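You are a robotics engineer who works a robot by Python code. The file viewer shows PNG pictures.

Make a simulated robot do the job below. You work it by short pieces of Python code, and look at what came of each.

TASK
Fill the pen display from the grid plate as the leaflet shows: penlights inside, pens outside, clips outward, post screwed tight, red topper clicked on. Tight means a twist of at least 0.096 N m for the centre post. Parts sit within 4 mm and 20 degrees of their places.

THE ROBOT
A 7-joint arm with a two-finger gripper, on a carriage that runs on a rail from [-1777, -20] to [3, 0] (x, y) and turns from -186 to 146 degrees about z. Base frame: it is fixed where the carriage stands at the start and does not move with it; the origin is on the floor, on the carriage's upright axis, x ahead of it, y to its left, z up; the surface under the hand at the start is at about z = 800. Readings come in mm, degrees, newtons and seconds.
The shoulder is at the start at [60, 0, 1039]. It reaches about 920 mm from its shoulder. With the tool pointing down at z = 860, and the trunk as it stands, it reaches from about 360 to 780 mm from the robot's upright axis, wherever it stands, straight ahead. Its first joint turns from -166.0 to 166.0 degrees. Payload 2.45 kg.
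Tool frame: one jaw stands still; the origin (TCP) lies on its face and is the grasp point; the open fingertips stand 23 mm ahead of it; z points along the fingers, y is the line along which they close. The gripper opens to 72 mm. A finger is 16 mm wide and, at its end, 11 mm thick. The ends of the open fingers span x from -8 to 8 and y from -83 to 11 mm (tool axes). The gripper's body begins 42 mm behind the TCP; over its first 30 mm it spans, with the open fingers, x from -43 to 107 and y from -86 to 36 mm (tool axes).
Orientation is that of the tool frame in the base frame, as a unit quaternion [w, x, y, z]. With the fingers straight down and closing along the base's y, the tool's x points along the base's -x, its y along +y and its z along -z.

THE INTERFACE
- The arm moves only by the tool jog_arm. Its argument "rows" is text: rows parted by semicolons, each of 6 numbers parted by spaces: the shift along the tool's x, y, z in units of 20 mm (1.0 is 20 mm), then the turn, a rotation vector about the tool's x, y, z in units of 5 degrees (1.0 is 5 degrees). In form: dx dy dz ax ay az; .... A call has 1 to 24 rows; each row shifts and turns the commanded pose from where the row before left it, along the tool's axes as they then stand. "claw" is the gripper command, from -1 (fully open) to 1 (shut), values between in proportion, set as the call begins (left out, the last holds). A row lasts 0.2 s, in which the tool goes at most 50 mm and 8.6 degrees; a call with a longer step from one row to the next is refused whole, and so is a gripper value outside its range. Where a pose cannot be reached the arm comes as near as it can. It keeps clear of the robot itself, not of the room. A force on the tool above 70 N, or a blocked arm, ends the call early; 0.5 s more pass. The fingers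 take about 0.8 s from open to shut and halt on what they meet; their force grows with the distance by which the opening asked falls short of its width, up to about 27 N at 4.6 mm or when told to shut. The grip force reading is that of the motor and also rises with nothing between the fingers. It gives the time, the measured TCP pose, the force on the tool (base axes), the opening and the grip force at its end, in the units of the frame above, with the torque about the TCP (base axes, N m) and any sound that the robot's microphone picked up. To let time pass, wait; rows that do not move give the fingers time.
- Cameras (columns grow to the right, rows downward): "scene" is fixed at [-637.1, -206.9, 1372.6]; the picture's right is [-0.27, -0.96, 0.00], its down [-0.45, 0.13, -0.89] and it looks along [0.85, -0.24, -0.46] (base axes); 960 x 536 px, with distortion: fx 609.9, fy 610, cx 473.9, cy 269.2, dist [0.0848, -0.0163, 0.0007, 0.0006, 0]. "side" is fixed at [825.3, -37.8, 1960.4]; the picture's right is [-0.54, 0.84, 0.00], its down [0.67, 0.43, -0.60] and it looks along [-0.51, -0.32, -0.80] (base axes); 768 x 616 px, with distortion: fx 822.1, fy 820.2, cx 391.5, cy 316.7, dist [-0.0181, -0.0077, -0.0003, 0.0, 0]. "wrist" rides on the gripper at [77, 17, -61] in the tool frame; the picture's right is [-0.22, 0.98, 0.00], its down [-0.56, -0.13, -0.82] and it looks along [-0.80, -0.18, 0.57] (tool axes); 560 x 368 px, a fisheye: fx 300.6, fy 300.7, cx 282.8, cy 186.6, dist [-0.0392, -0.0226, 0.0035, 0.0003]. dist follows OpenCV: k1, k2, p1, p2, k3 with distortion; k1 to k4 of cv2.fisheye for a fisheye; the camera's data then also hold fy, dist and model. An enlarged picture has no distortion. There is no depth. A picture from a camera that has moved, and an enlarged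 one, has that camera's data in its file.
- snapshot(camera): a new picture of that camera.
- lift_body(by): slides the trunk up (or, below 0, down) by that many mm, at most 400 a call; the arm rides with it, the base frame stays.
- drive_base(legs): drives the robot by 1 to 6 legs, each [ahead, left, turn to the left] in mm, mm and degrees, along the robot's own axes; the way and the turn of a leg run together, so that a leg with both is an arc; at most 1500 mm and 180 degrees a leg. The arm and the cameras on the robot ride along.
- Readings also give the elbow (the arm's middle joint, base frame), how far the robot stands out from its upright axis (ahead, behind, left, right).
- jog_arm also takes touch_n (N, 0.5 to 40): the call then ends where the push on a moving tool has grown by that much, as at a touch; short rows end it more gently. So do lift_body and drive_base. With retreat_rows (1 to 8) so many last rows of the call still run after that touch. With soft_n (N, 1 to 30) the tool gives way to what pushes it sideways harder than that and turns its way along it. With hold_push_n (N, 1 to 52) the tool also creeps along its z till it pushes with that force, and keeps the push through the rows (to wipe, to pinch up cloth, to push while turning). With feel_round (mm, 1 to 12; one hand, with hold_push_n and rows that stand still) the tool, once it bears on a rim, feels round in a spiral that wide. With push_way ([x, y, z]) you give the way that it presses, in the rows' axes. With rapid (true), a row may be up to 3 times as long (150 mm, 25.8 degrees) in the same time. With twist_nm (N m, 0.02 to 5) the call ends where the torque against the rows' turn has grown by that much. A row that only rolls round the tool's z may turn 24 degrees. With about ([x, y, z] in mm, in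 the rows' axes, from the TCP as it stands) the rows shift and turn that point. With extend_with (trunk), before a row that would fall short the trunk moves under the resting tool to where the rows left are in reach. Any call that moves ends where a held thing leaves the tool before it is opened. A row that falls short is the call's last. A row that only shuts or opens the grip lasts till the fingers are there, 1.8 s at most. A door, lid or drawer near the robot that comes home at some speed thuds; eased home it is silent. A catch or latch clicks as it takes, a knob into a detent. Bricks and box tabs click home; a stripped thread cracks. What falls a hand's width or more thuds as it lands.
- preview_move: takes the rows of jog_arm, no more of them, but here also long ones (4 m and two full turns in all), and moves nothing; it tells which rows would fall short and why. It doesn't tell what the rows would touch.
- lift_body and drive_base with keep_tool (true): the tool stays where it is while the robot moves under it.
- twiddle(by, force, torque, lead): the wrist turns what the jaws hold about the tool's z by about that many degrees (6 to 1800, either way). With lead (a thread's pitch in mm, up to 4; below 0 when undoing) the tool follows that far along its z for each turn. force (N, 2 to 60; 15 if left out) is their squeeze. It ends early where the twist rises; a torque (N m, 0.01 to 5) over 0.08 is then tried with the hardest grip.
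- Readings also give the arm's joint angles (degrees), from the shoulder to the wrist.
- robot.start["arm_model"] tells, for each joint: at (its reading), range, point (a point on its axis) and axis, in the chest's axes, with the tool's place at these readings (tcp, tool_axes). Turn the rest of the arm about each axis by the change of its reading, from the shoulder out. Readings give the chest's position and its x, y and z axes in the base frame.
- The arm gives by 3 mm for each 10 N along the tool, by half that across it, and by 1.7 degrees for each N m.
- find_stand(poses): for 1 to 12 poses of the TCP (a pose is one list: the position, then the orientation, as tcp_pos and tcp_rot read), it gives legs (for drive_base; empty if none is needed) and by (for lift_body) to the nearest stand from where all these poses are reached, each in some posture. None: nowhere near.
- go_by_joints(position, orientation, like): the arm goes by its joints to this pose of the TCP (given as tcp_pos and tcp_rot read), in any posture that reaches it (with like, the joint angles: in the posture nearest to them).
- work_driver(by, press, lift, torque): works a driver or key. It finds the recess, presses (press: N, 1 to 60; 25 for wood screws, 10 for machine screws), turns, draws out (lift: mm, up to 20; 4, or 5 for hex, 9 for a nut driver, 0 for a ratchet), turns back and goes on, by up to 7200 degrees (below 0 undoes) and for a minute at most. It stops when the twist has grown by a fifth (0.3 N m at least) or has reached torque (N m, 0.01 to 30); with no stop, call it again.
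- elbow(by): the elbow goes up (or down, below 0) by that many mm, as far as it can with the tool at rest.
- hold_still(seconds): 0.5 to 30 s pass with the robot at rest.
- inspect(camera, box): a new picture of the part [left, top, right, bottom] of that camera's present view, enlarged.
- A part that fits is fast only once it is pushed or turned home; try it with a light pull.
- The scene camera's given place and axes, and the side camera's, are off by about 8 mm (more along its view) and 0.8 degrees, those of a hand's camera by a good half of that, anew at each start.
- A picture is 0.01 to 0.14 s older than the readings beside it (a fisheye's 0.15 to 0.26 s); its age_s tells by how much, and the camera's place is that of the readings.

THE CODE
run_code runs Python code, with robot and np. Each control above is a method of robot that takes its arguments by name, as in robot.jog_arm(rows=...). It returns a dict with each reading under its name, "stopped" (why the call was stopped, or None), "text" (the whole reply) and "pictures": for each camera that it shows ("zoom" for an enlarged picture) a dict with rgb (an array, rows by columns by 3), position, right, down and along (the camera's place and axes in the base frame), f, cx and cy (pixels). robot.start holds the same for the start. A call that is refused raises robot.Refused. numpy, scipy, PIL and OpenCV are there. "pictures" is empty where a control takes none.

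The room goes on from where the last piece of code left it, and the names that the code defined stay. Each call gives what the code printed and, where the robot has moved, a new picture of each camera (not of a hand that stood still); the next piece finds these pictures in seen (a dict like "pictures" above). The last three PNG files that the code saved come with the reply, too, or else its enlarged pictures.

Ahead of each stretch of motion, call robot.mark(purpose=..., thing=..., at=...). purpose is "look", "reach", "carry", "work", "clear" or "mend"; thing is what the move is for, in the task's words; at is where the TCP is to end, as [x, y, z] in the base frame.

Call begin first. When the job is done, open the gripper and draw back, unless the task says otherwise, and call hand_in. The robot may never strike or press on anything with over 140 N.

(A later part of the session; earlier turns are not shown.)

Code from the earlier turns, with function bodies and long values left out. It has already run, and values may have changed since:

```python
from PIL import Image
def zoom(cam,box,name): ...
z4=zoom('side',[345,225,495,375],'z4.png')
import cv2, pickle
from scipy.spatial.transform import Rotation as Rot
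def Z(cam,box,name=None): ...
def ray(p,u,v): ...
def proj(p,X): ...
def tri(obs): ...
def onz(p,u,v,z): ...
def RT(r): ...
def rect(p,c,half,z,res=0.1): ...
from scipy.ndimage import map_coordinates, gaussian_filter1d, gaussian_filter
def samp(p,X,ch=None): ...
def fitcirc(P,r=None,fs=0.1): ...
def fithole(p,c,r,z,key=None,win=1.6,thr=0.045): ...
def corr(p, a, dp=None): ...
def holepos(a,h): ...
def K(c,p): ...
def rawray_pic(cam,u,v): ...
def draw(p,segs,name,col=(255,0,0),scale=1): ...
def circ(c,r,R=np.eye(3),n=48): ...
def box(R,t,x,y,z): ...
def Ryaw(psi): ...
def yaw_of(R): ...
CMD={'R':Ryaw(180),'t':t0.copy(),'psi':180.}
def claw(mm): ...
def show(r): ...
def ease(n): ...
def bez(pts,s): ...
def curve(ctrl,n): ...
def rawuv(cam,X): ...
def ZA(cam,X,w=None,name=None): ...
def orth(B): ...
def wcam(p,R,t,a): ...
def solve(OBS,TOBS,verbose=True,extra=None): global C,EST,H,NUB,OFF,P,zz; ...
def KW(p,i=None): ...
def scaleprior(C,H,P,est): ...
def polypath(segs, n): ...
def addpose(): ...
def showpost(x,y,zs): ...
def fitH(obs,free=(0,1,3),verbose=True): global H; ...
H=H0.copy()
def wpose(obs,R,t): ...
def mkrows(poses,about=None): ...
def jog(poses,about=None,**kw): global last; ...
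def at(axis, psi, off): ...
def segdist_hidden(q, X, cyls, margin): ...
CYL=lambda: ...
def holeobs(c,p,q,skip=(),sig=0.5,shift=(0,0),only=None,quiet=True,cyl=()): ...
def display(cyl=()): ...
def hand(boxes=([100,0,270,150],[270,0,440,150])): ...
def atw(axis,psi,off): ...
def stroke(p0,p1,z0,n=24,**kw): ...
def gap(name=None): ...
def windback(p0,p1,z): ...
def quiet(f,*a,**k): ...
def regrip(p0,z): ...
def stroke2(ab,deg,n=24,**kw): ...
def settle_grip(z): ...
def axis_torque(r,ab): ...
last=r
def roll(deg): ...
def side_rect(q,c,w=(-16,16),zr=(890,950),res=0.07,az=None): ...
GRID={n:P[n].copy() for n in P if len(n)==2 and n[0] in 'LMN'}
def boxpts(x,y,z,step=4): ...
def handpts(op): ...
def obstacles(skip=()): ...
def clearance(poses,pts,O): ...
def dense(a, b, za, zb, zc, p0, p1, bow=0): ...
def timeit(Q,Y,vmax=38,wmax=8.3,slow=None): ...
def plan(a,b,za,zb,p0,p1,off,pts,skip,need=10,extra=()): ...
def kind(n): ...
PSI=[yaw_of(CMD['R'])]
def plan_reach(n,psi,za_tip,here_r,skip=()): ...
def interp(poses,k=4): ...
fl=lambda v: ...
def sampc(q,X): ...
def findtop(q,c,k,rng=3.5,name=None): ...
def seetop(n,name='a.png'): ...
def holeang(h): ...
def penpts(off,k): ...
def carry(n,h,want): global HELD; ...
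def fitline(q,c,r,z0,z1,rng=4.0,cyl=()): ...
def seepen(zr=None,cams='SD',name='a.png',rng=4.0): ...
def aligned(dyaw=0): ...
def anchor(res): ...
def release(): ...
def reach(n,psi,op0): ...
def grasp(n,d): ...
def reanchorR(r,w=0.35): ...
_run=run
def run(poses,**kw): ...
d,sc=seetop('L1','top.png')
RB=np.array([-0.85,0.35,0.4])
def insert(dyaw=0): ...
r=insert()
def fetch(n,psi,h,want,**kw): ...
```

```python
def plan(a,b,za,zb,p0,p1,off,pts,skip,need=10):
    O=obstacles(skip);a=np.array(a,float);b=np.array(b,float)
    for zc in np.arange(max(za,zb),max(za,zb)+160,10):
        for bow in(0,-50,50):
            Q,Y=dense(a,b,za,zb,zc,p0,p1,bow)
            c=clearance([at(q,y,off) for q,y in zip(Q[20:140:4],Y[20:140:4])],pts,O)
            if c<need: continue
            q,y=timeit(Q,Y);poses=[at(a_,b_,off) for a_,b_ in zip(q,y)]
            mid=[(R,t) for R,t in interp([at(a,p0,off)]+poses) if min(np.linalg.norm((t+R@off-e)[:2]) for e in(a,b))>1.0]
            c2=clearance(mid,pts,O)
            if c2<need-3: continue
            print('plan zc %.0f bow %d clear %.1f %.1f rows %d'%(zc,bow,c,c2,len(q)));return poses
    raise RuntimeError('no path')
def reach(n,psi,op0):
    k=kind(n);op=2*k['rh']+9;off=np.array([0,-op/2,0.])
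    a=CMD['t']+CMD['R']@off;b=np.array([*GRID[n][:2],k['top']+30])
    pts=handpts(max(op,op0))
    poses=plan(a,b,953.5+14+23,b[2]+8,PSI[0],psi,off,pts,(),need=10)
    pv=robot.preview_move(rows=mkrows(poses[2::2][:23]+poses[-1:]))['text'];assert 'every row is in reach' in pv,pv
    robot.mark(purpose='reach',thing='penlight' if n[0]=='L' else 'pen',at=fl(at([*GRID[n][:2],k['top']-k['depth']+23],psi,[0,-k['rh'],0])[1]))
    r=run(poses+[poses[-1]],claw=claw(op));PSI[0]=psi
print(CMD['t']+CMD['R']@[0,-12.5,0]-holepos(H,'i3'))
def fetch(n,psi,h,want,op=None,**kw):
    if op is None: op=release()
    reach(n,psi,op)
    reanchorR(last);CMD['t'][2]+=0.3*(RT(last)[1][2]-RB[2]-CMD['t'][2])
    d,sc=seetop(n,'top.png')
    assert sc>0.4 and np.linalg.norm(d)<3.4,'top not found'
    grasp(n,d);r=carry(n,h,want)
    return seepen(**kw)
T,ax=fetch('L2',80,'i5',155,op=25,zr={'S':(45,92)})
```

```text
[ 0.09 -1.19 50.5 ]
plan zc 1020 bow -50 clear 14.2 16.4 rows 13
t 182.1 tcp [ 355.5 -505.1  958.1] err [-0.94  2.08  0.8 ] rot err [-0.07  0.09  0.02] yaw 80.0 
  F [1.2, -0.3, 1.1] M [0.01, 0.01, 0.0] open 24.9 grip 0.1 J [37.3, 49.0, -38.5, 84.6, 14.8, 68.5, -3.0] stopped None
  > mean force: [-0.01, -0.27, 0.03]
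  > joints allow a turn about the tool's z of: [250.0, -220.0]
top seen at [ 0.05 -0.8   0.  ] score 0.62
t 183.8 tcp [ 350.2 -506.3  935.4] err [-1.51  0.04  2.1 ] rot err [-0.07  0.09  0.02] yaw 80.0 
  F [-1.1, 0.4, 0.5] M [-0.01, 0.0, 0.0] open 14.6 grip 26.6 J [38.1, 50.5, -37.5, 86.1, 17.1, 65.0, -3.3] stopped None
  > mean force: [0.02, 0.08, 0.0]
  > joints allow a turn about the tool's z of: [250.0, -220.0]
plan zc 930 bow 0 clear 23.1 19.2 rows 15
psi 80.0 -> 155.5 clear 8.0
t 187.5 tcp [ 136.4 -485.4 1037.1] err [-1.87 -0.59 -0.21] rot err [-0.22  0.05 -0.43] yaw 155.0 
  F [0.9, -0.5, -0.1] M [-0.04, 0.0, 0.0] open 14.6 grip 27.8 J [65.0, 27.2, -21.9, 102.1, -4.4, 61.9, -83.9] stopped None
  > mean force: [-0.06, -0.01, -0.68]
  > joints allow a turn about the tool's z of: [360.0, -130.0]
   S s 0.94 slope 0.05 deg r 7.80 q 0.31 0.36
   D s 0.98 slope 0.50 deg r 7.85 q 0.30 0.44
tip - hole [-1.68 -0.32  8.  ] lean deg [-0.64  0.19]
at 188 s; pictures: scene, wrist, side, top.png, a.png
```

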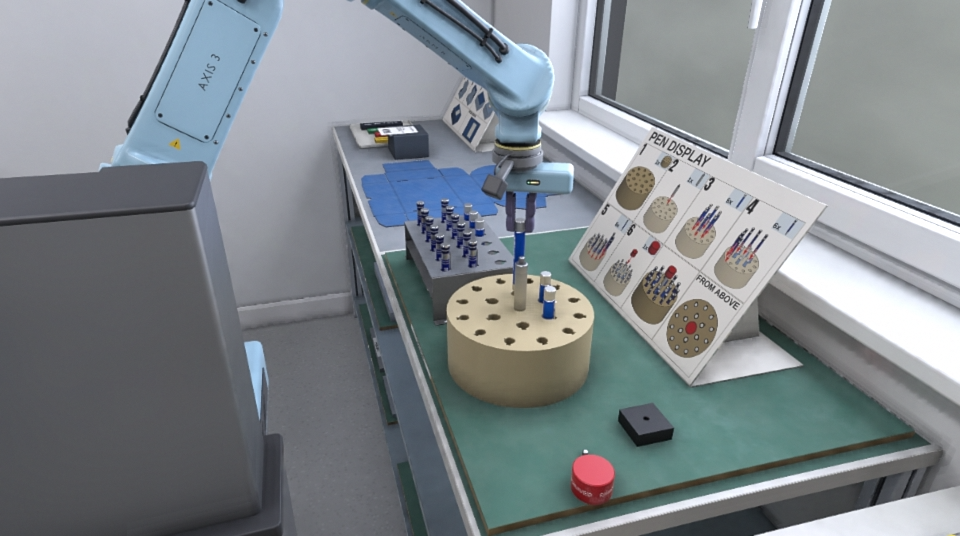

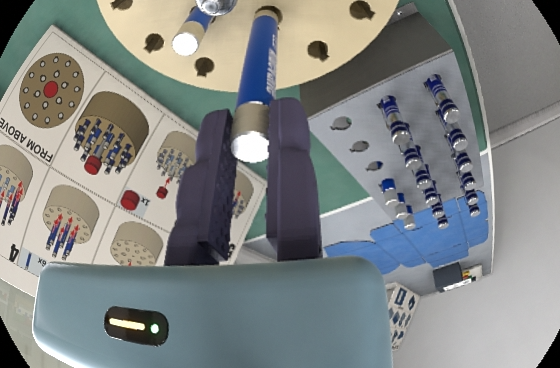

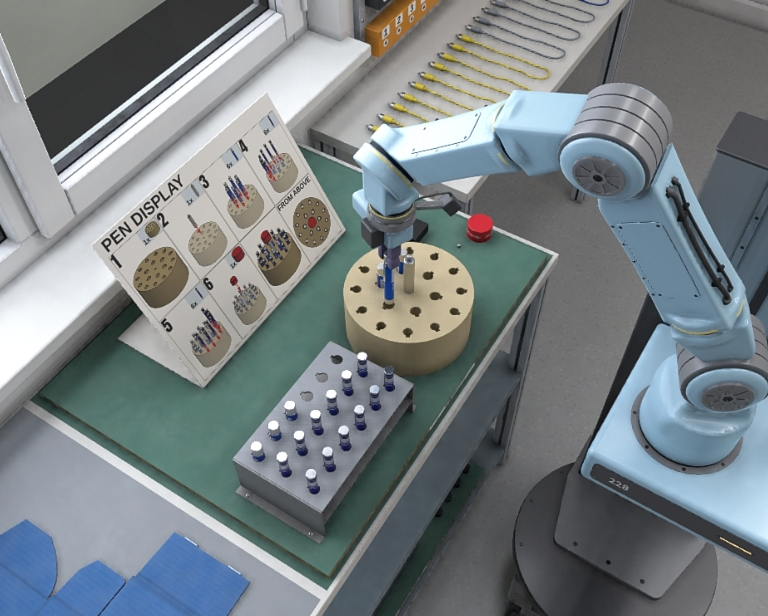

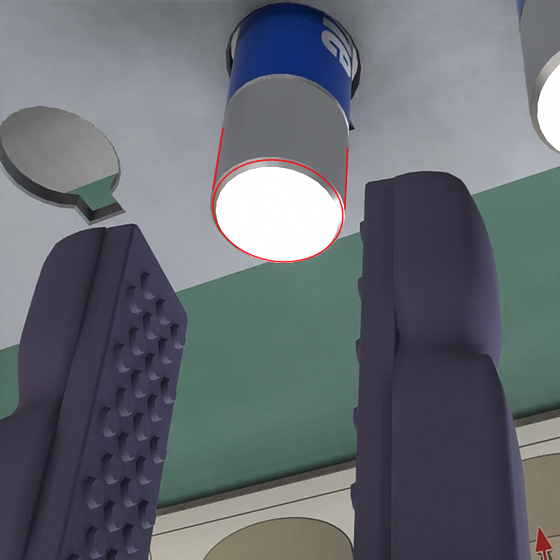

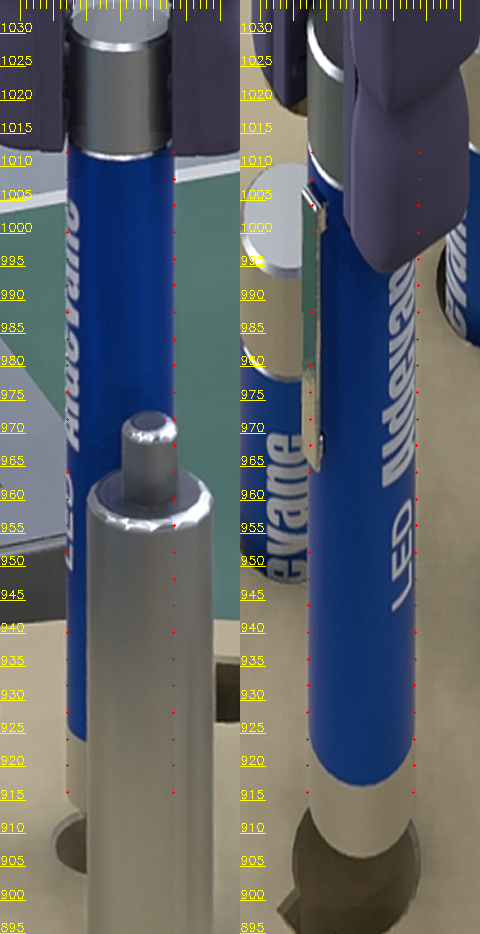

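```python
T,ax=seepen(zr={'S':(45,92),'D':(10,50)})
r=insert()
a1=ZA('side',holepos(H,'i5')+[0,0,20],w=72,name='b.png')
```

```text
S s 0.94 slope 0.05 deg r 7.80 q 0.31 0.36
   D s 0.94 slope 0.21 deg r 7.85 q 0.37 0.48
tip - hole [-1.9  -0.24  8.  ] lean deg [-0.29  0.06]
t 192.1 tcp [ 139.  -484.7  960.8] err [-1.78 -0.    4.12] rot err [ 0.08 -0.2  -0.18] yaw 155.3 
  F [0.6, -0.2, 1.2] M [-0.04, 0.04, -0.02] open 14.6 grip 27.0 J [65.6, 33.9, -20.9, 106.5, 3.7, 49.9, -84.3] stopped stopped in row 19: the force on the tool changed by as much as was asked; the commanded pose now lies on the row's line, as far along as the tool got
  > joints allow a turn about the tool's z of: [360.0, -140.0]
  > stopped in row 19: the force on the tool changed by as much as was asked; the commanded pose now lies on the row's line, as far along as the tool got
tip ends 1.8 above the expected bottom
at 192 s; pictures: scene, wrist, side, a.png, b.png
```

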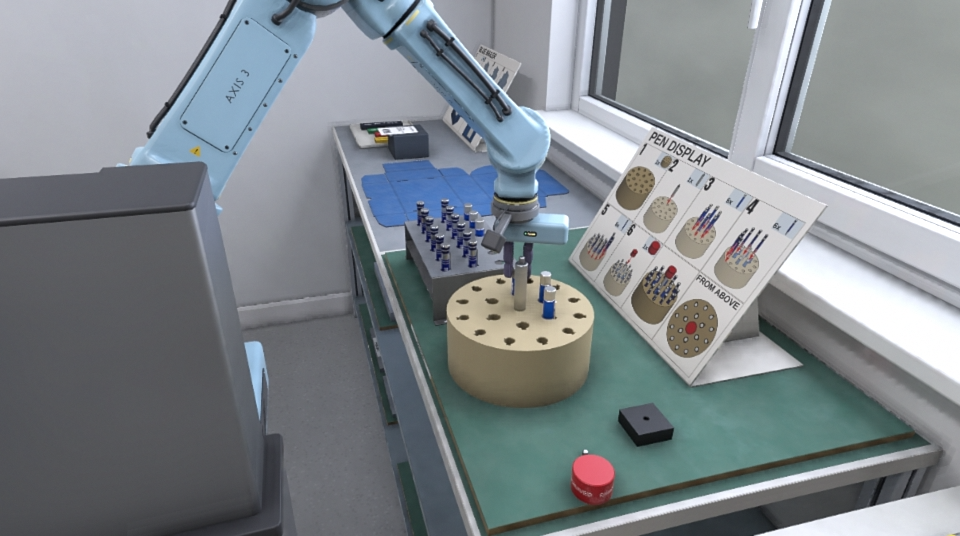

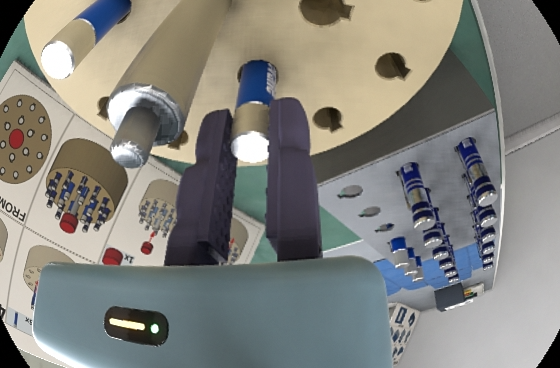

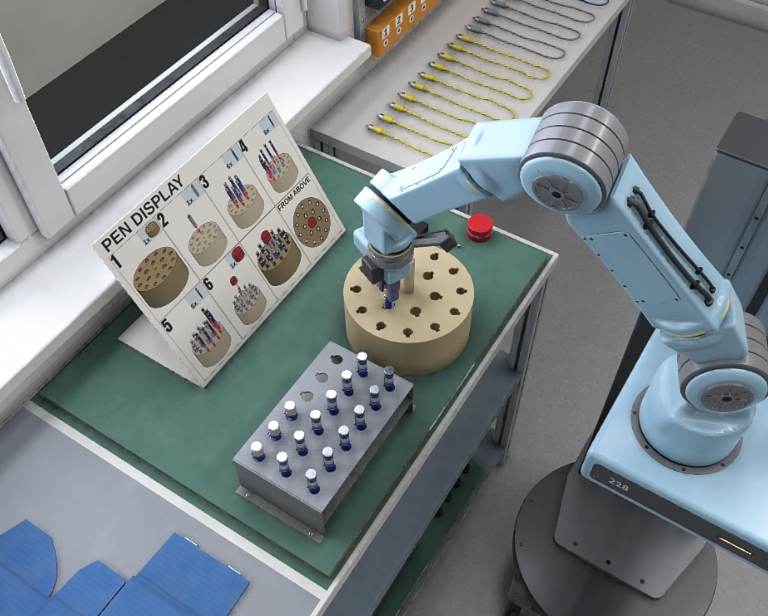

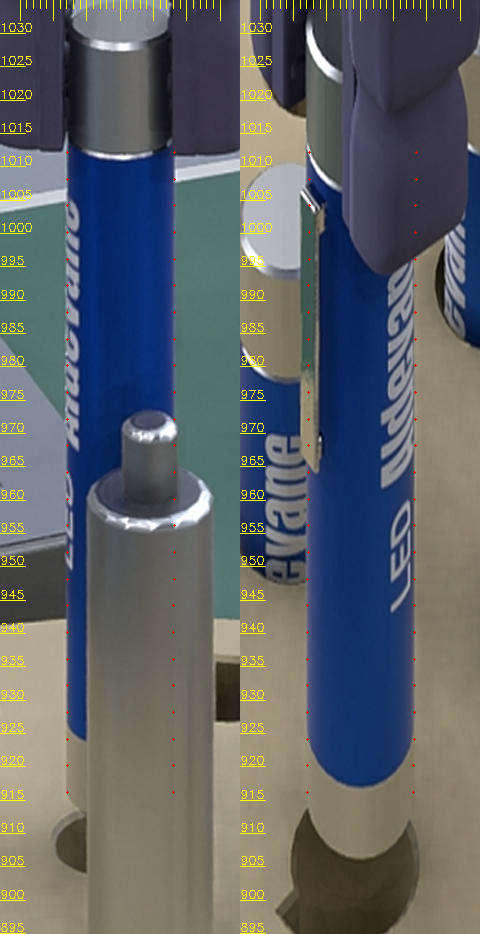

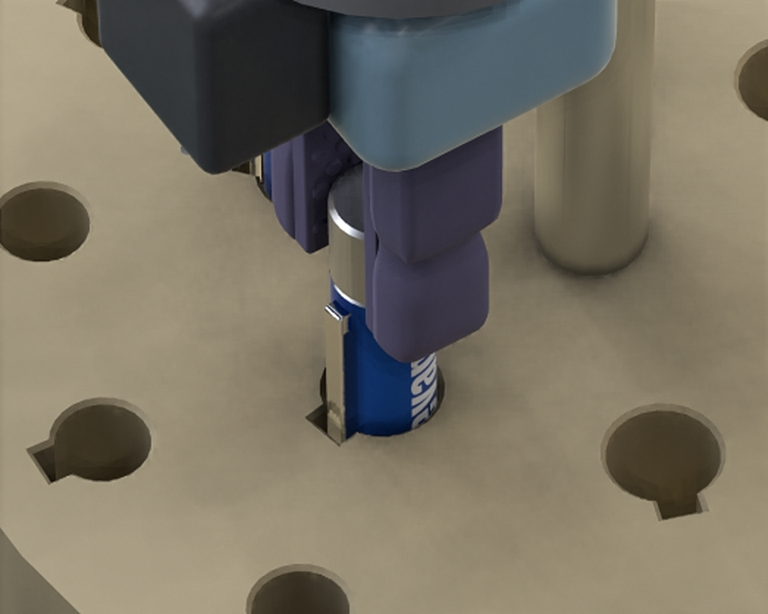

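```python
T,ax=fetch('L3',165,'i2',60,zr={'S':(10,52),'D':(10,52)})
```

```text
plan zc 1020 bow 0 clear 13.8 9.4 rows 11
t 196.1 tcp [ 385.6 -491.1  956.6] err [-1.77  1.46 -0.7 ] rot err [ 0.14  0.21 -0.17] yaw 164.8 
  F [-0.5, -0.5, -0.5] M [0.01, 0.0, -0.01] open 24.8 grip 0.1 J [46.7, 45.0, -16.3, 83.2, -3.1, 63.4, -68.8] stopped None
  > mean force: [0.08, 0.08, -0.11]
  > joints allow a turn about the tool's z of: [330.0, -140.0]
top seen at [1.05 0.3  0.  ] score 0.53
t 197.5 tcp [ 386.  -496.2  933. ] err [-0.13  1.   -0.3 ] rot err [-0.04 -0.34 -0.17] yaw 164.8 
  F [0.5, -0.4, 0.0] M [0.01, 0.02, -0.02] open 14.8 grip 26.5 J [47.7, 47.0, -15.5, 83.5, -1.3, 60.0, -68.7] stopped None
  > mean force: [0.05, 0.2, -0.05]
  > joints allow a turn about the tool's z of: [330.0, -140.0]
plan zc 1060 bow 0 clear 10.7 8.0 rows 19
psi 165.0 -> 60.5 clear 8.0
t 202.0 tcp [  53.5 -472.9 1036.1] err [-0.86  0.69 -1.21] rot err [ 0.07 -0.35 -0.06] yaw 60.4 
  F [-0.6, 0.7, -0.3] M [0.0, 0.02, 0.0] open 14.8 grip 26.7 J [56.1, 31.3, -48.5, 105.8, 10.5, 65.5, -15.3] stopped None
  > mean force: [0.41, 0.21, -0.91]
  > joints allow a turn about the tool's z of: [280.0, -220.0]
   S s 0.04 slope 0.18 deg r 7.80 q 0.39 0.51
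   D s 0.50 slope 0.30 deg r 8.00 q 0.53 0.49
tip - hole [-0.34  0.2   8.  ] lean deg [-0.57  0.03]
at 202 s; pictures: scene, wrist, side, top.png, a.png
```

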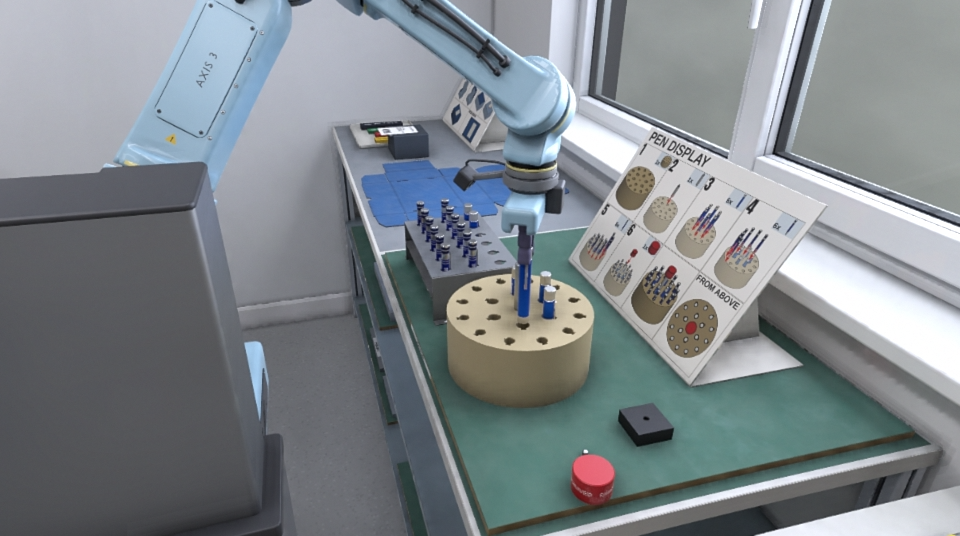

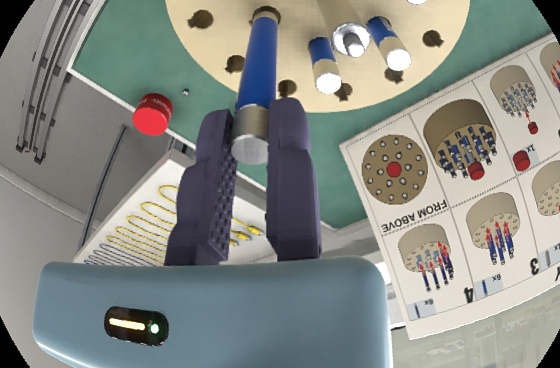

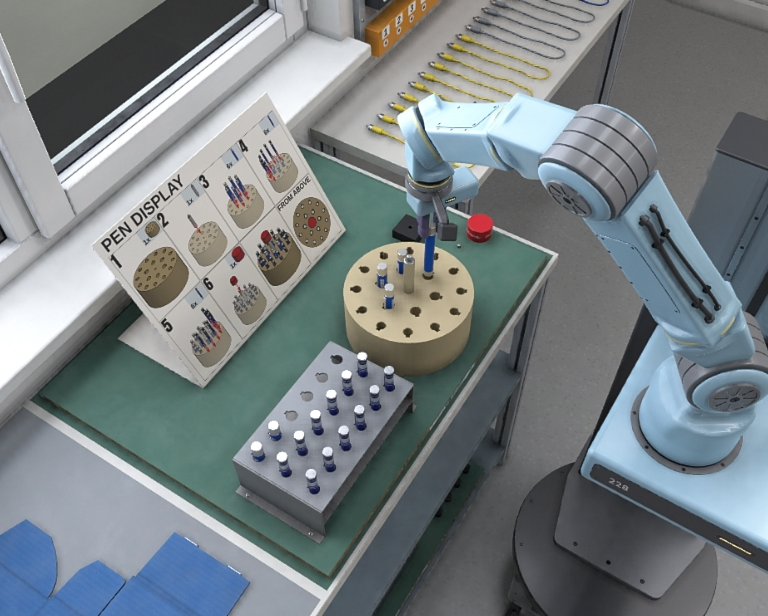

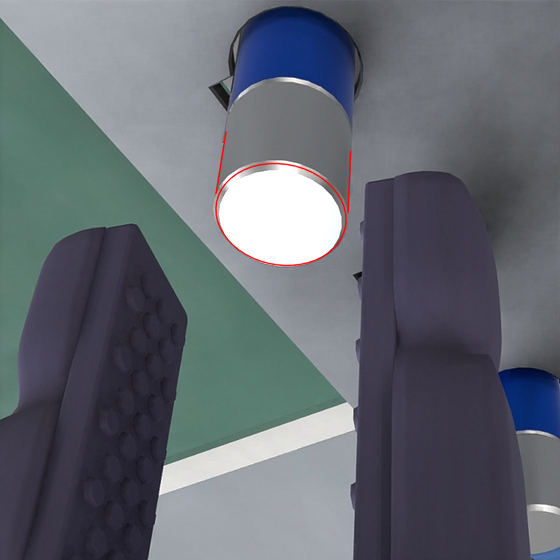

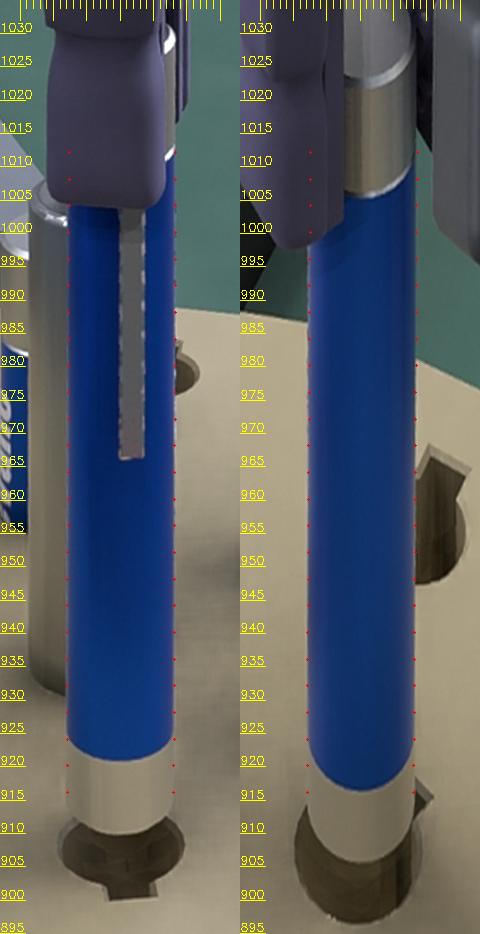

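```python
def blue_end(lo,hi):
    T,ax,k=HELD['T'],HELD['ax'],HELD['k'];out=[]
    for q in HELD['Q']:
        dv=q['position']-T;dv[2]=0;dv/=np.linalg.norm(dv)
        zs=np.arange(lo,hi,0.05);I=sampc(q,T+zs[:,None]*ax+dv*k['r'])
        g=np.gradient(gaussian_filter1d(I[:,2]-I[:,0],6));out.append((zs[np.argmax(g)],g.max()))
    print('   blue ends at',np.array(out).T);return out
def fixz(nom,lo,hi):
    o=[z for z,g in blue_end(lo,hi) if g>1.5 and abs(z-nom)<3.5]
    if o:
        dz=np.mean(o)-nom;HELD['T'][2]+=dz;CMD['t'][2]+=dz;print('   dz %.1f'%dz)
fixz(11.2,5,17)
r=insert()
T,ax=fetch('L4',70,'i0',205,zr={'S':(10,52),'D':(10,50)});fixz(11.2,5,17)
```

```text
blue ends at [[9.9  9.55]
 [5.41 4.49]]
   dz -1.5
t 206.5 tcp [  54.3 -473.5  959.9] err [-1.62  0.34  3.28] rot err [-0.12  0.04  0.04] yaw 60.5 
  F [0.5, -0.6, 0.5] M [0.06, -0.04, 0.0] open 14.8 grip 26.8 J [59.3, 37.8, -43.6, 110.3, 20.9, 53.7, -16.9] stopped stopped in row 19: the force on the tool changed by as much as was asked; the commanded pose now lies on the row's line, as far along as the tool got
  > joints allow a turn about the tool's z of: [280.0, -230.0]
  > stopped in row 19: the force on the tool changed by as much as was asked; the commanded pose now lies on the row's line, as far along as the tool got
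tip ends 0.4 above the expected bottom
Traceback (most recent call last):
  File "code53", line 14, in <module>
    T,ax=fetch('L4',70,'i0',205,zr={'S':(10,52),'D':(10,50)});fixz(11.2,5,17)
         ~~~~~^^^^^^^^^^^^^^^^^^^^^^^^^^^^^^^^^^^^^^^^^^^^^^^
  File "code50", line 25, in fetch
    reach(n,psi,op)
    ~~~~~^^^^^^^^^^
  File "code50", line 18, in reach
    poses=plan(a,b,953.5+14+23,b[2]+8,PSI[0],psi,off,pts,(),need=10)
  File "code50", line 13, in plan
    raise RuntimeError('no path')
RuntimeError: no path
at 208 s; pictures: scene, wrist, side
```

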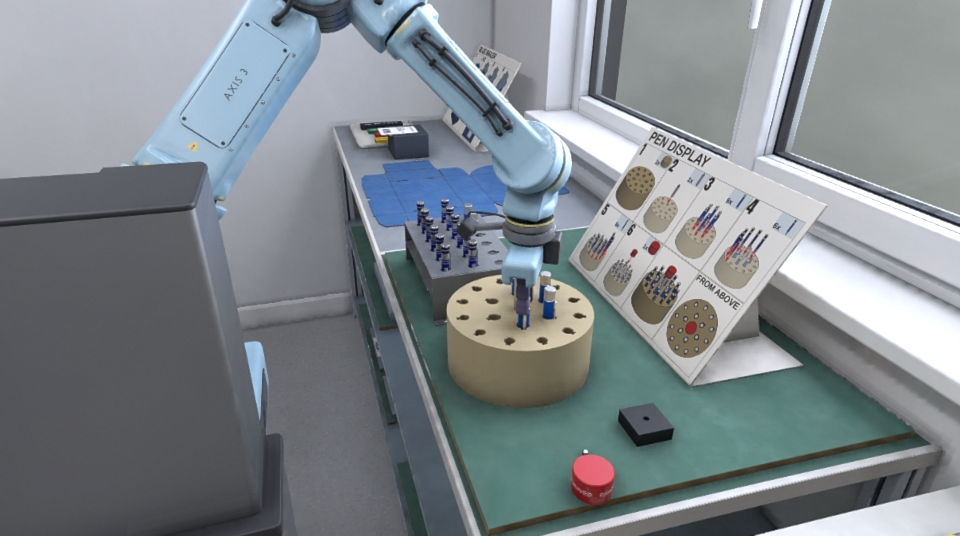

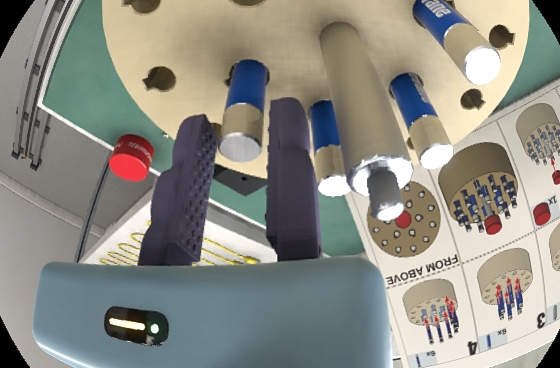

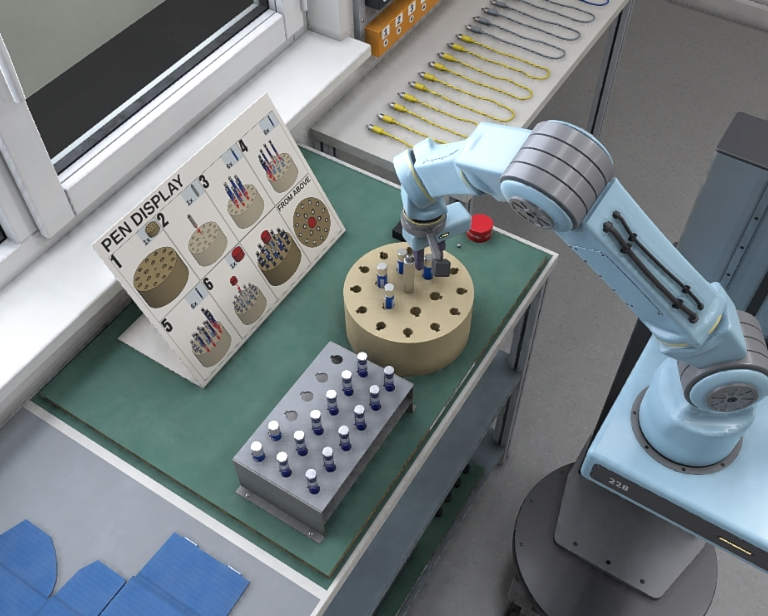

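```python
def plan(a,b,za,zb,p0,p1,off,pts,skip,need=10):
    O=obstacles(skip);a=np.array(a,float);b=np.array(b,float);cand=[]
    for ea in(0,20,40):
        for eb in(0,30,60,85):
            for dz in(0,20,40,60,90):
                for bow in(0,-50,50):
                    zc=max(za+ea,zb+eb)+dz;Q,Y=dense(a,b,za+ea,zb+eb,zc,p0,p1,bow)
                    cand.append((np.linalg.norm(np.diff(Q,axis=0),axis=1).sum()+0.1*(ea+eb),ea,eb,zc,bow,Q,Y))
    cand.sort(key=lambda c:c[0])
    for L,ea,eb,zc,bow,Q,Y in cand:
        if clearance([at(q,y,off) for q,y in zip(Q[20:140:6],Y[20:140:6])],pts[::3],O)<need: continue
        c=clearance([at(q,y,off) for q,y in zip(Q[20:140:3],Y[20:140:3])],pts,O)
        if c<need: continue
        q,y=timeit(Q,Y);poses=[at(a_,b_,off) for a_,b_ in zip(q,y)]
        mid=[(R,t) for R,t in interp([at(a,p0,off)]+poses) if min(np.linalg.norm((t+R@off-e)[:2]) for e in(a,b))>1.0]
        c2=clearance(mid,pts,O)
        if c2<need-2.5: continue
        print('plan up %d down %d zc %.0f bow %d clear %.1f %.1f rows %d'%(ea,eb,zc,bow,c,c2,len(q)));return poses
    raise RuntimeError('no path')
T,ax=fetch('L4',70,'i0',205,op=25,zr={'S':(10,52),'D':(10,50)});fixz(11.2,5,17)
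```

```text
plan up 40 down 0 zc 1030 bow 0 clear 18.1 14.3 rows 16
t 211.5 tcp [ 434.5 -508.6  957.3] err [-1.24  0.02  0.  ] rot err [ 0.16 -0.03  0.3 ] yaw 70.3 
  F [0.6, 0.2, 0.8] M [-0.03, 0.03, -0.01] open 24.7 grip 0.1 J [34.0, 55.3, -39.6, 71.3, 13.5, 77.4, 12.3] stopped None
  > mean force: [-0.16, -0.02, -0.16]
  > joints allow a turn about the tool's z of: [220.0, -220.0]
top seen at [0.45 0.25 0.  ] score 0.59
t 213.2 tcp [ 430.1 -505.7  934.2] err [-1.13  1.28  0.9 ] rot err [0.25 0.04 0.3 ] yaw 70.3 
  F [0.6, 0.1, 0.4] M [0.0, 0.03, -0.02] open 14.8 grip 26.6 J [34.0, 56.3, -38.9, 73.5, 15.7, 73.7, 12.4] stopped None
  > mean force: [-0.05, 0.44, -0.18]
  > joints allow a turn about the tool's z of: [220.0, -230.0]
plan up 0 down 0 zc 930 bow 50 clear 17.2 17.3 rows 23
psi 70.0 -> 205.5 clear 8.0
t 218.9 tcp [ 118.9 -441.2 1039.4] err [-0.61  0.41  2.09] rot err [-0.11 -0.03  0.07] yaw -154.5 
  F [-0.1, 0.5, -0.9] M [-0.01, -0.01, 0.0] open 14.8 grip 27.2 J [74.3, 20.4, -10.1, 111.3, -10.4, 56.7, -127.5] stopped None
  > mean force: [-0.17, 0.0, -0.29]
  > joints allow a turn about the tool's z of: [360.0, -90.0]
   S s -0.60 slope 0.21 deg r 8.00 q 0.50 0.46
   D s 0.84 slope 0.11 deg r 7.90 q 0.40 0.44
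tip - hole [-0.17  0.8   8.  ] lean deg [-0.39 -0.09]
   blue ends at [[12.15 11.85]
 [ 5.05  4.41]]
   dz 0.8
at 219 s; pictures: scene, wrist, side, top.png, a.png
```

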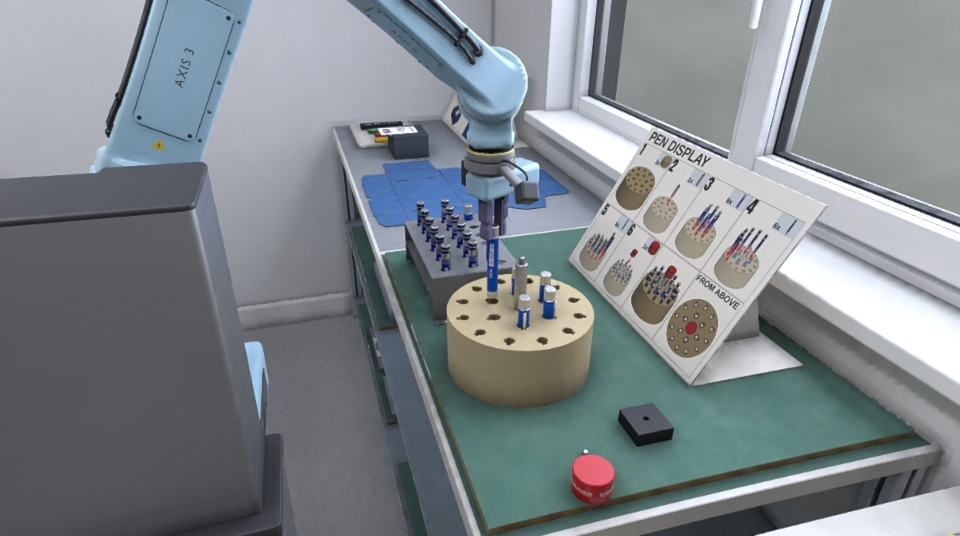

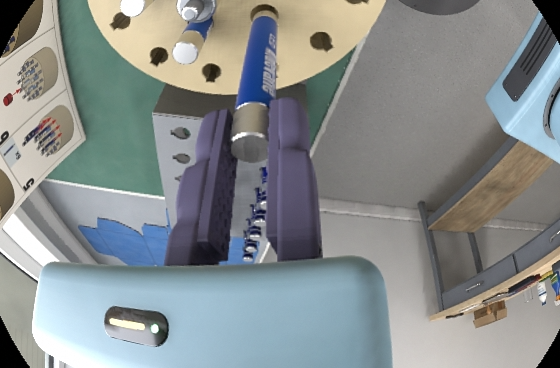

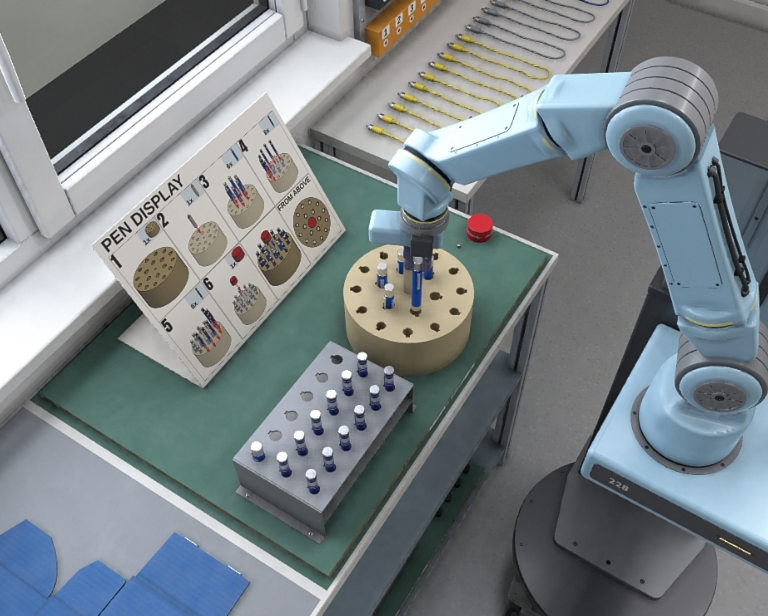

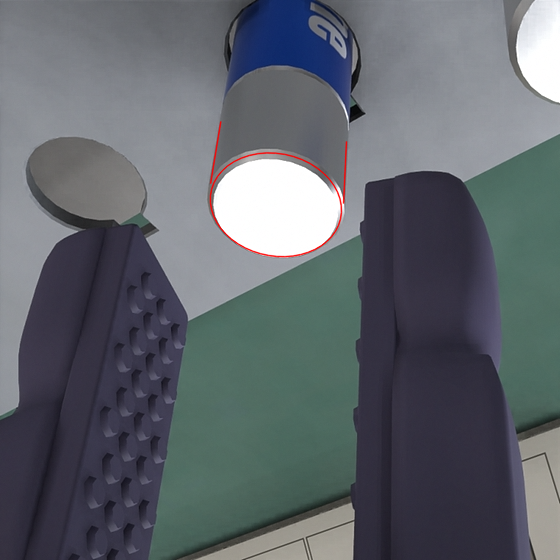

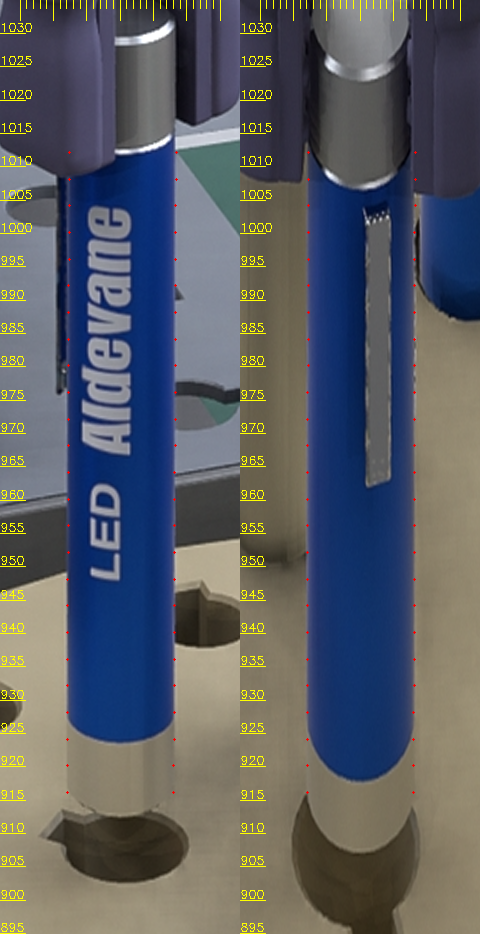

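```python
r=insert()
T,ax=fetch('L5',210,'i1',45,zr={'S':(10,52),'D':(10,50)});fixz(11.2,5,17)
display(cyl=[(T[0],T[1],10,915,1100)]);
```

```text
t 223.3 tcp [ 119.2 -440.6  960.5] err [-1.31  1.62  3.79] rot err [ 0.13 -0.03 -0.04] yaw -154.6 
  F [0.2, 0.0, 0.7] M [0.0, -0.05, 0.05] open 14.8 grip 27.2 J [74.1, 28.0, -10.5, 116.0, -3.5, 42.7, -126.0] stopped stopped in row 19: the force on the tool changed by as much as was asked; the commanded pose now lies on the row's line, as far along as the tool got
  > joints allow a turn about the tool's z of: [360.0, -90.0]
  > stopped in row 19: the force on the tool changed by as much as was asked; the commanded pose now lies on the row's line, as far along as the tool got
tip ends 0.0 above the expected bottom
plan up 0 down 0 zc 1030 bow 0 clear 14.1 8.5 rows 14
t 227.9 tcp [ 456.6 -492.1  959.9] err [-1.14  0.93  2.6 ] rot err [-0.03  0.11 -0.34] yaw -150.3 
  F [-0.5, 1.0, 0.3] M [0.03, 0.02, -0.01] open 24.8 grip 0.0 J [48.2, 49.6, -5.7, 71.2, -14.3, 70.0, -103.5] stopped None
  > mean force: [0.22, 0.24, 0.06]
  > joints allow a turn about the tool's z of: [360.0, -90.0]
top seen at [0.95 0.35 0.  ] score 0.36
Traceback (most recent call last):
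  File "code55", line 2, in <module>
    T,ax=fetch('L5',210,'i1',45,zr={'S':(10,52),'D':(10,50)});fixz(11.2,5,17)
         ~~~~~^^^^^^^^^^^^^^^^^^^^^^^^^^^^^^^^^^^^^^^^^^^^^^^
  File "code50", line 28, in fetch
    assert sc>0.4 and np.linalg.norm(d)<3.4,'top not found'
           ^^^^^^^^^^^^^^^^^^^^^^^^^^^^^^^^
AssertionError: top not found
at 228 s; pictures: scene, wrist, side, top.png
```

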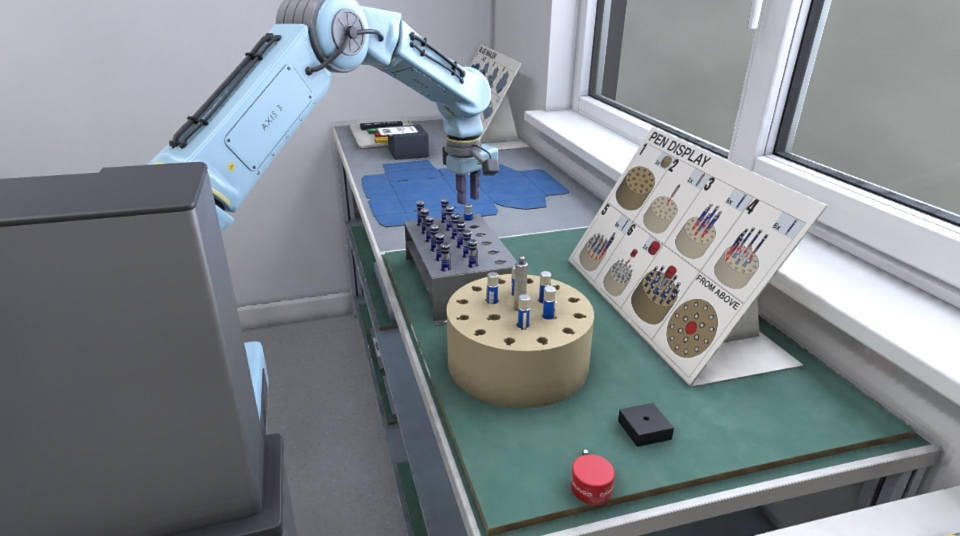

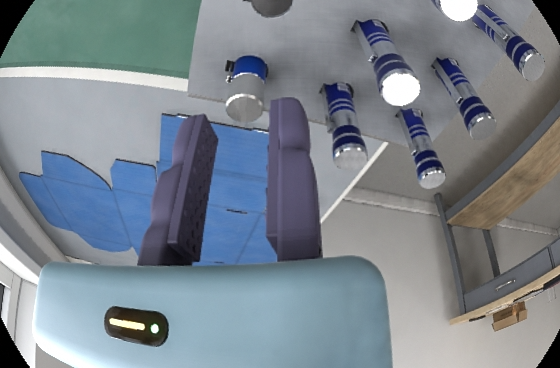

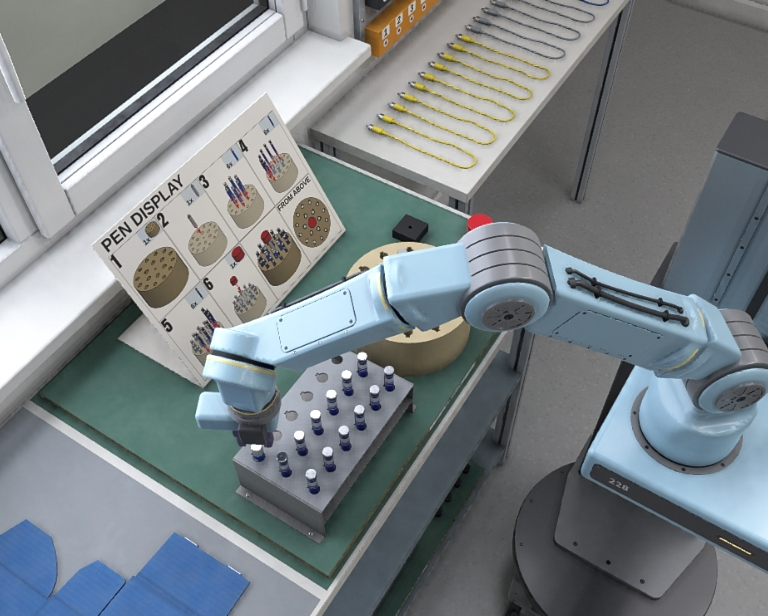

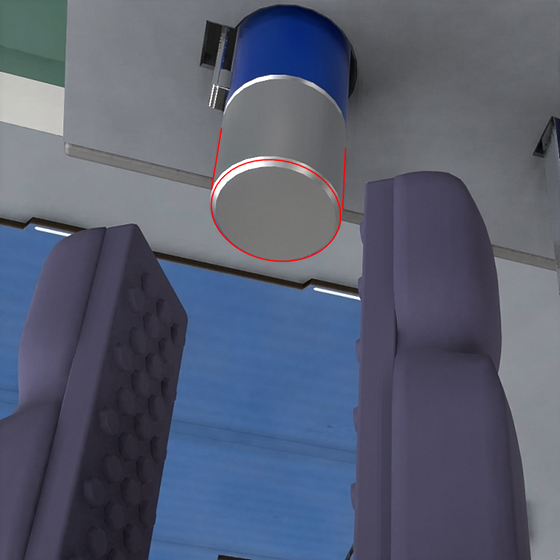

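```python
def fetch(n,psi,h,want,op=None,**kw):
    if op is None: op=release()
    reach(n,psi,op)
    reanchorR(last);CMD['t'][2]+=0.3*(RT(last)[1][2]-RB[2]-CMD['t'][2])
    d,sc=seetop(n,'top.png')
    assert sc>0.3 and np.linalg.norm(d)<3.4,'top not found'
    grasp(n,d);r=carry(n,h,want)
    return seepen(**kw)
d,sc=seetop('L5','top.png')
grasp('L5',d);r=carry('L5','i1',45)
T,ax=seepen(zr={'S':(10,52),'D':(10,50)});fixz(11.2,5,17)
display(cyl=[(T[0],T[1],10,915,1100)]);
for c in 'SD':
    q=K(c,ZA('scene' if c=='S' else 'side',[H[0],H[1],950],w=140 if c=='S' else 90))
    f=fitline(q,np.array([H[0],H[1],908]),9,945,980,2);print(c,'post',f['s'],np.degrees(f['k']),f['r'],f['qual'])
```

```text
top seen at [0.95 0.35 0.  ] score 0.37
t 229.7 tcp [ 460.4 -497.3  934.1] err [ 0.26 -0.12  0.8 ] rot err [-0.11 -0.03  0.16] yaw -149.8 
  F [0.5, 0.4, 1.9] M [-0.07, -0.07, 0.0] open 14.9 grip 27.2 J [48.4, 52.1, -5.3, 70.6, -13.6, 67.4, -102.9] stopped None
  > mean force: [-0.02, -0.15, 0.41]
  > joints allow a turn about the tool's z of: [360.0, -90.0]
plan up 0 down 30 zc 960 bow 0 clear 11.3 11.2 rows 27
psi 210.0 -> 45.5 clear 8.0
t 236.2 tcp [  84.5 -442.  1038.2] err [0.07 0.78 0.89] rot err [0.   0.   0.07] yaw 45.5 
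  F [1.1, 0.4, -0.7] M [0.01, 0.01, 0.0] open 14.9 grip 27.4 J [46.2, 29.2, -54.6, 111.8, 12.1, 63.3, 2.2] stopped None
  > mean force: [-0.01, -0.52, -0.44]
  > joints allow a turn about the tool's z of: [270.0, -240.0]
   S s -0.70 slope -0.25 deg r 7.75 q 0.36 0.52
   D s 0.98 slope 0.48 deg r 7.80 q 0.36 0.45
tip - hole [-0.27  0.68  8.  ] lean deg [-0.33  0.37]
   blue ends at [[10.85 10.1 ]
 [ 5.29  4.16]]
   dz -0.7
display [  91.49 -480.77  908.21    1.02] n 19 med err 0.025 max 0.14
S post 0.02000000000000207 0.2521014298575649 9.100604660857181 (np.float64(0.26127358459030564), np.float64(0.29776723977130676))
D post -0.019999999999997964 0.06875493541570135 8.950488435374732 (np.float64(0.20089905720623613), np.float64(0.4000331521126074))
at 236 s; pictures: scene, wrist, side, top.png, a.png
```

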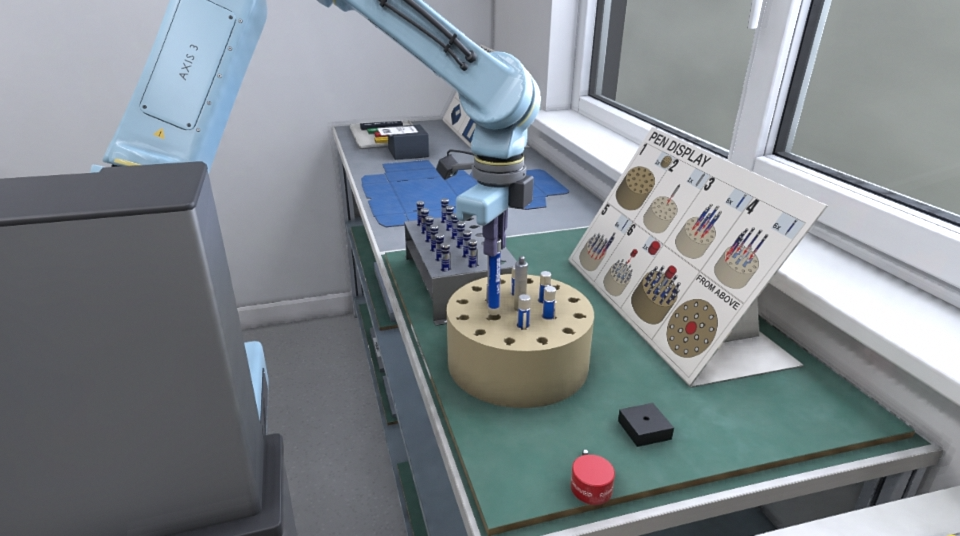

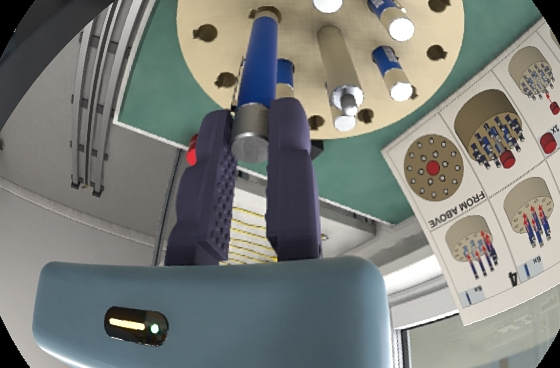

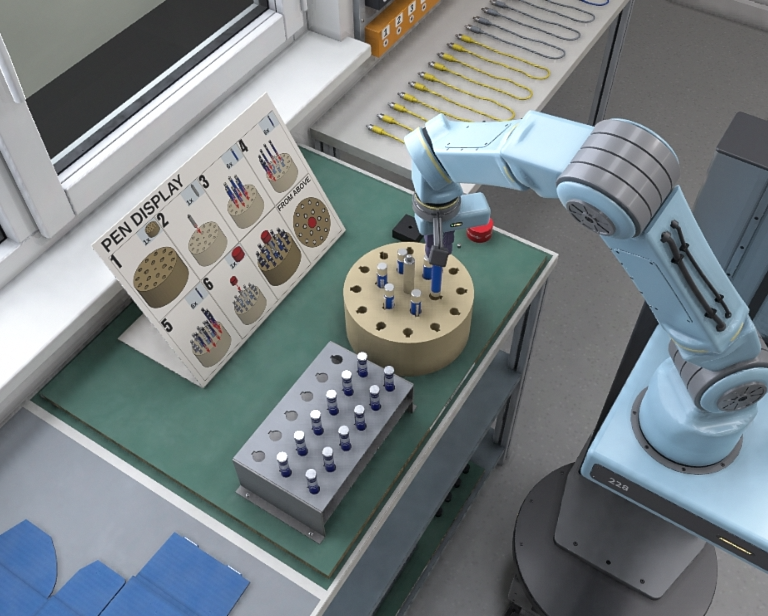

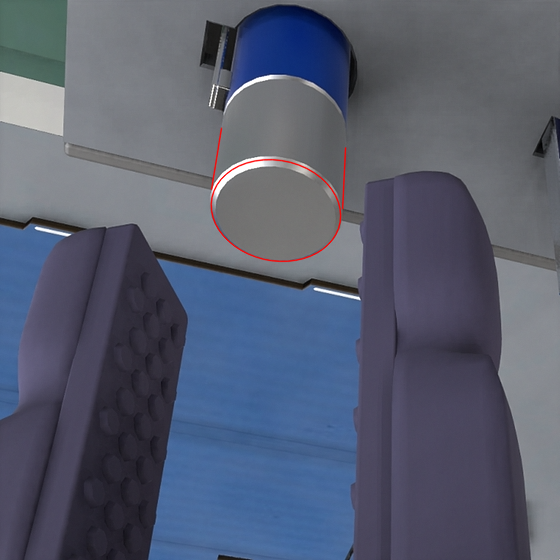

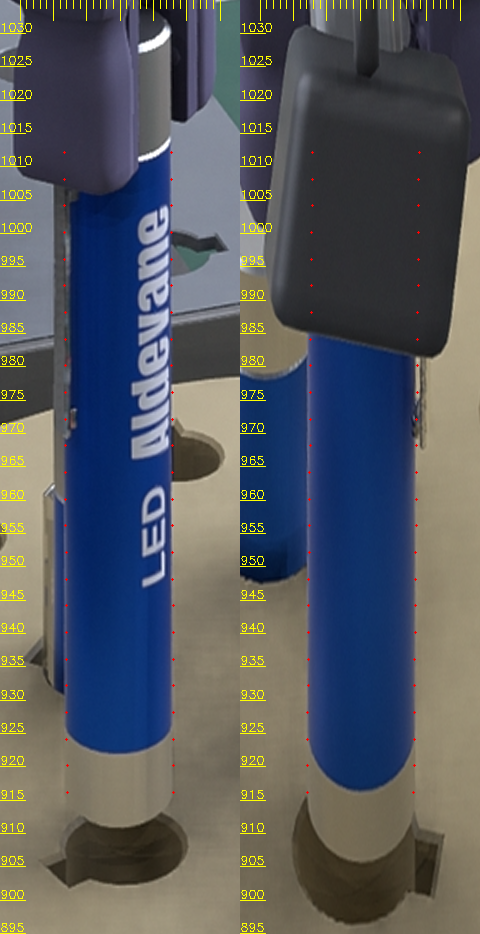

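```python
r=insert()
BL=np.array([383.5,-696,815]);BR=np.array([-34,-698,815]);TL=np.array([385,-843,1077.5])
def leaf(q,u0,u1,v0,v1,res=0.25):
    ex=(BR-BL)/np.linalg.norm(BR-BL);ey=(TL-BL)/np.linalg.norm(TL-BL)
    u=np.arange(u0,u1,res);v=np.arange(v1,v0,-res)
    X=BL+u[None,:,None]*ex+v[:,None,None]*ey;uv=proj(q,X).astype(np.float32)
    return cv2.remap(q['rgb'],uv[...,0],uv[...,1],cv2.INTER_CUBIC),X
ims=[]
for (u0,u1,v0,v1) in[(305,415,135,265),(5,115,5,135),(305,415,5,135)]:
    _,X=leaf(K('D',z4),u0,u1,v0,v1,5);c=X.reshape(-1,3).mean(0)
    p=ZA('side',c,w=135);ims.append(leaf(K('D',p),u0,u1,v0,v1,0.2)[0])
Image.fromarray(np.hstack(ims)).save('a.png')
```

```text
t 240.8 tcp [  84.5 -443.6  960.7] err [-0.88  0.65  4.08] rot err [-0.42 -0.22  0.07] yaw 45.5 
  F [-0.2, -0.6, 0.1] M [-0.04, -0.05, -0.03] open 14.9 grip 27.1 J [51.5, 36.1, -47.8, 116.3, 24.6, 51.9, -1.8] stopped stopped in row 19: the force on the tool changed by as much as was asked; the commanded pose now lies on the row's line, as far along as the tool got
  > joints allow a turn about the tool's z of: [270.0, -250.0]
  > stopped in row 19: the force on the tool changed by as much as was asked; the commanded pose now lies on the row's line, as far along as the tool got
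tip ends -0.1 above the expected bottom
at 241 s; pictures: scene, wrist, side, a.png
```

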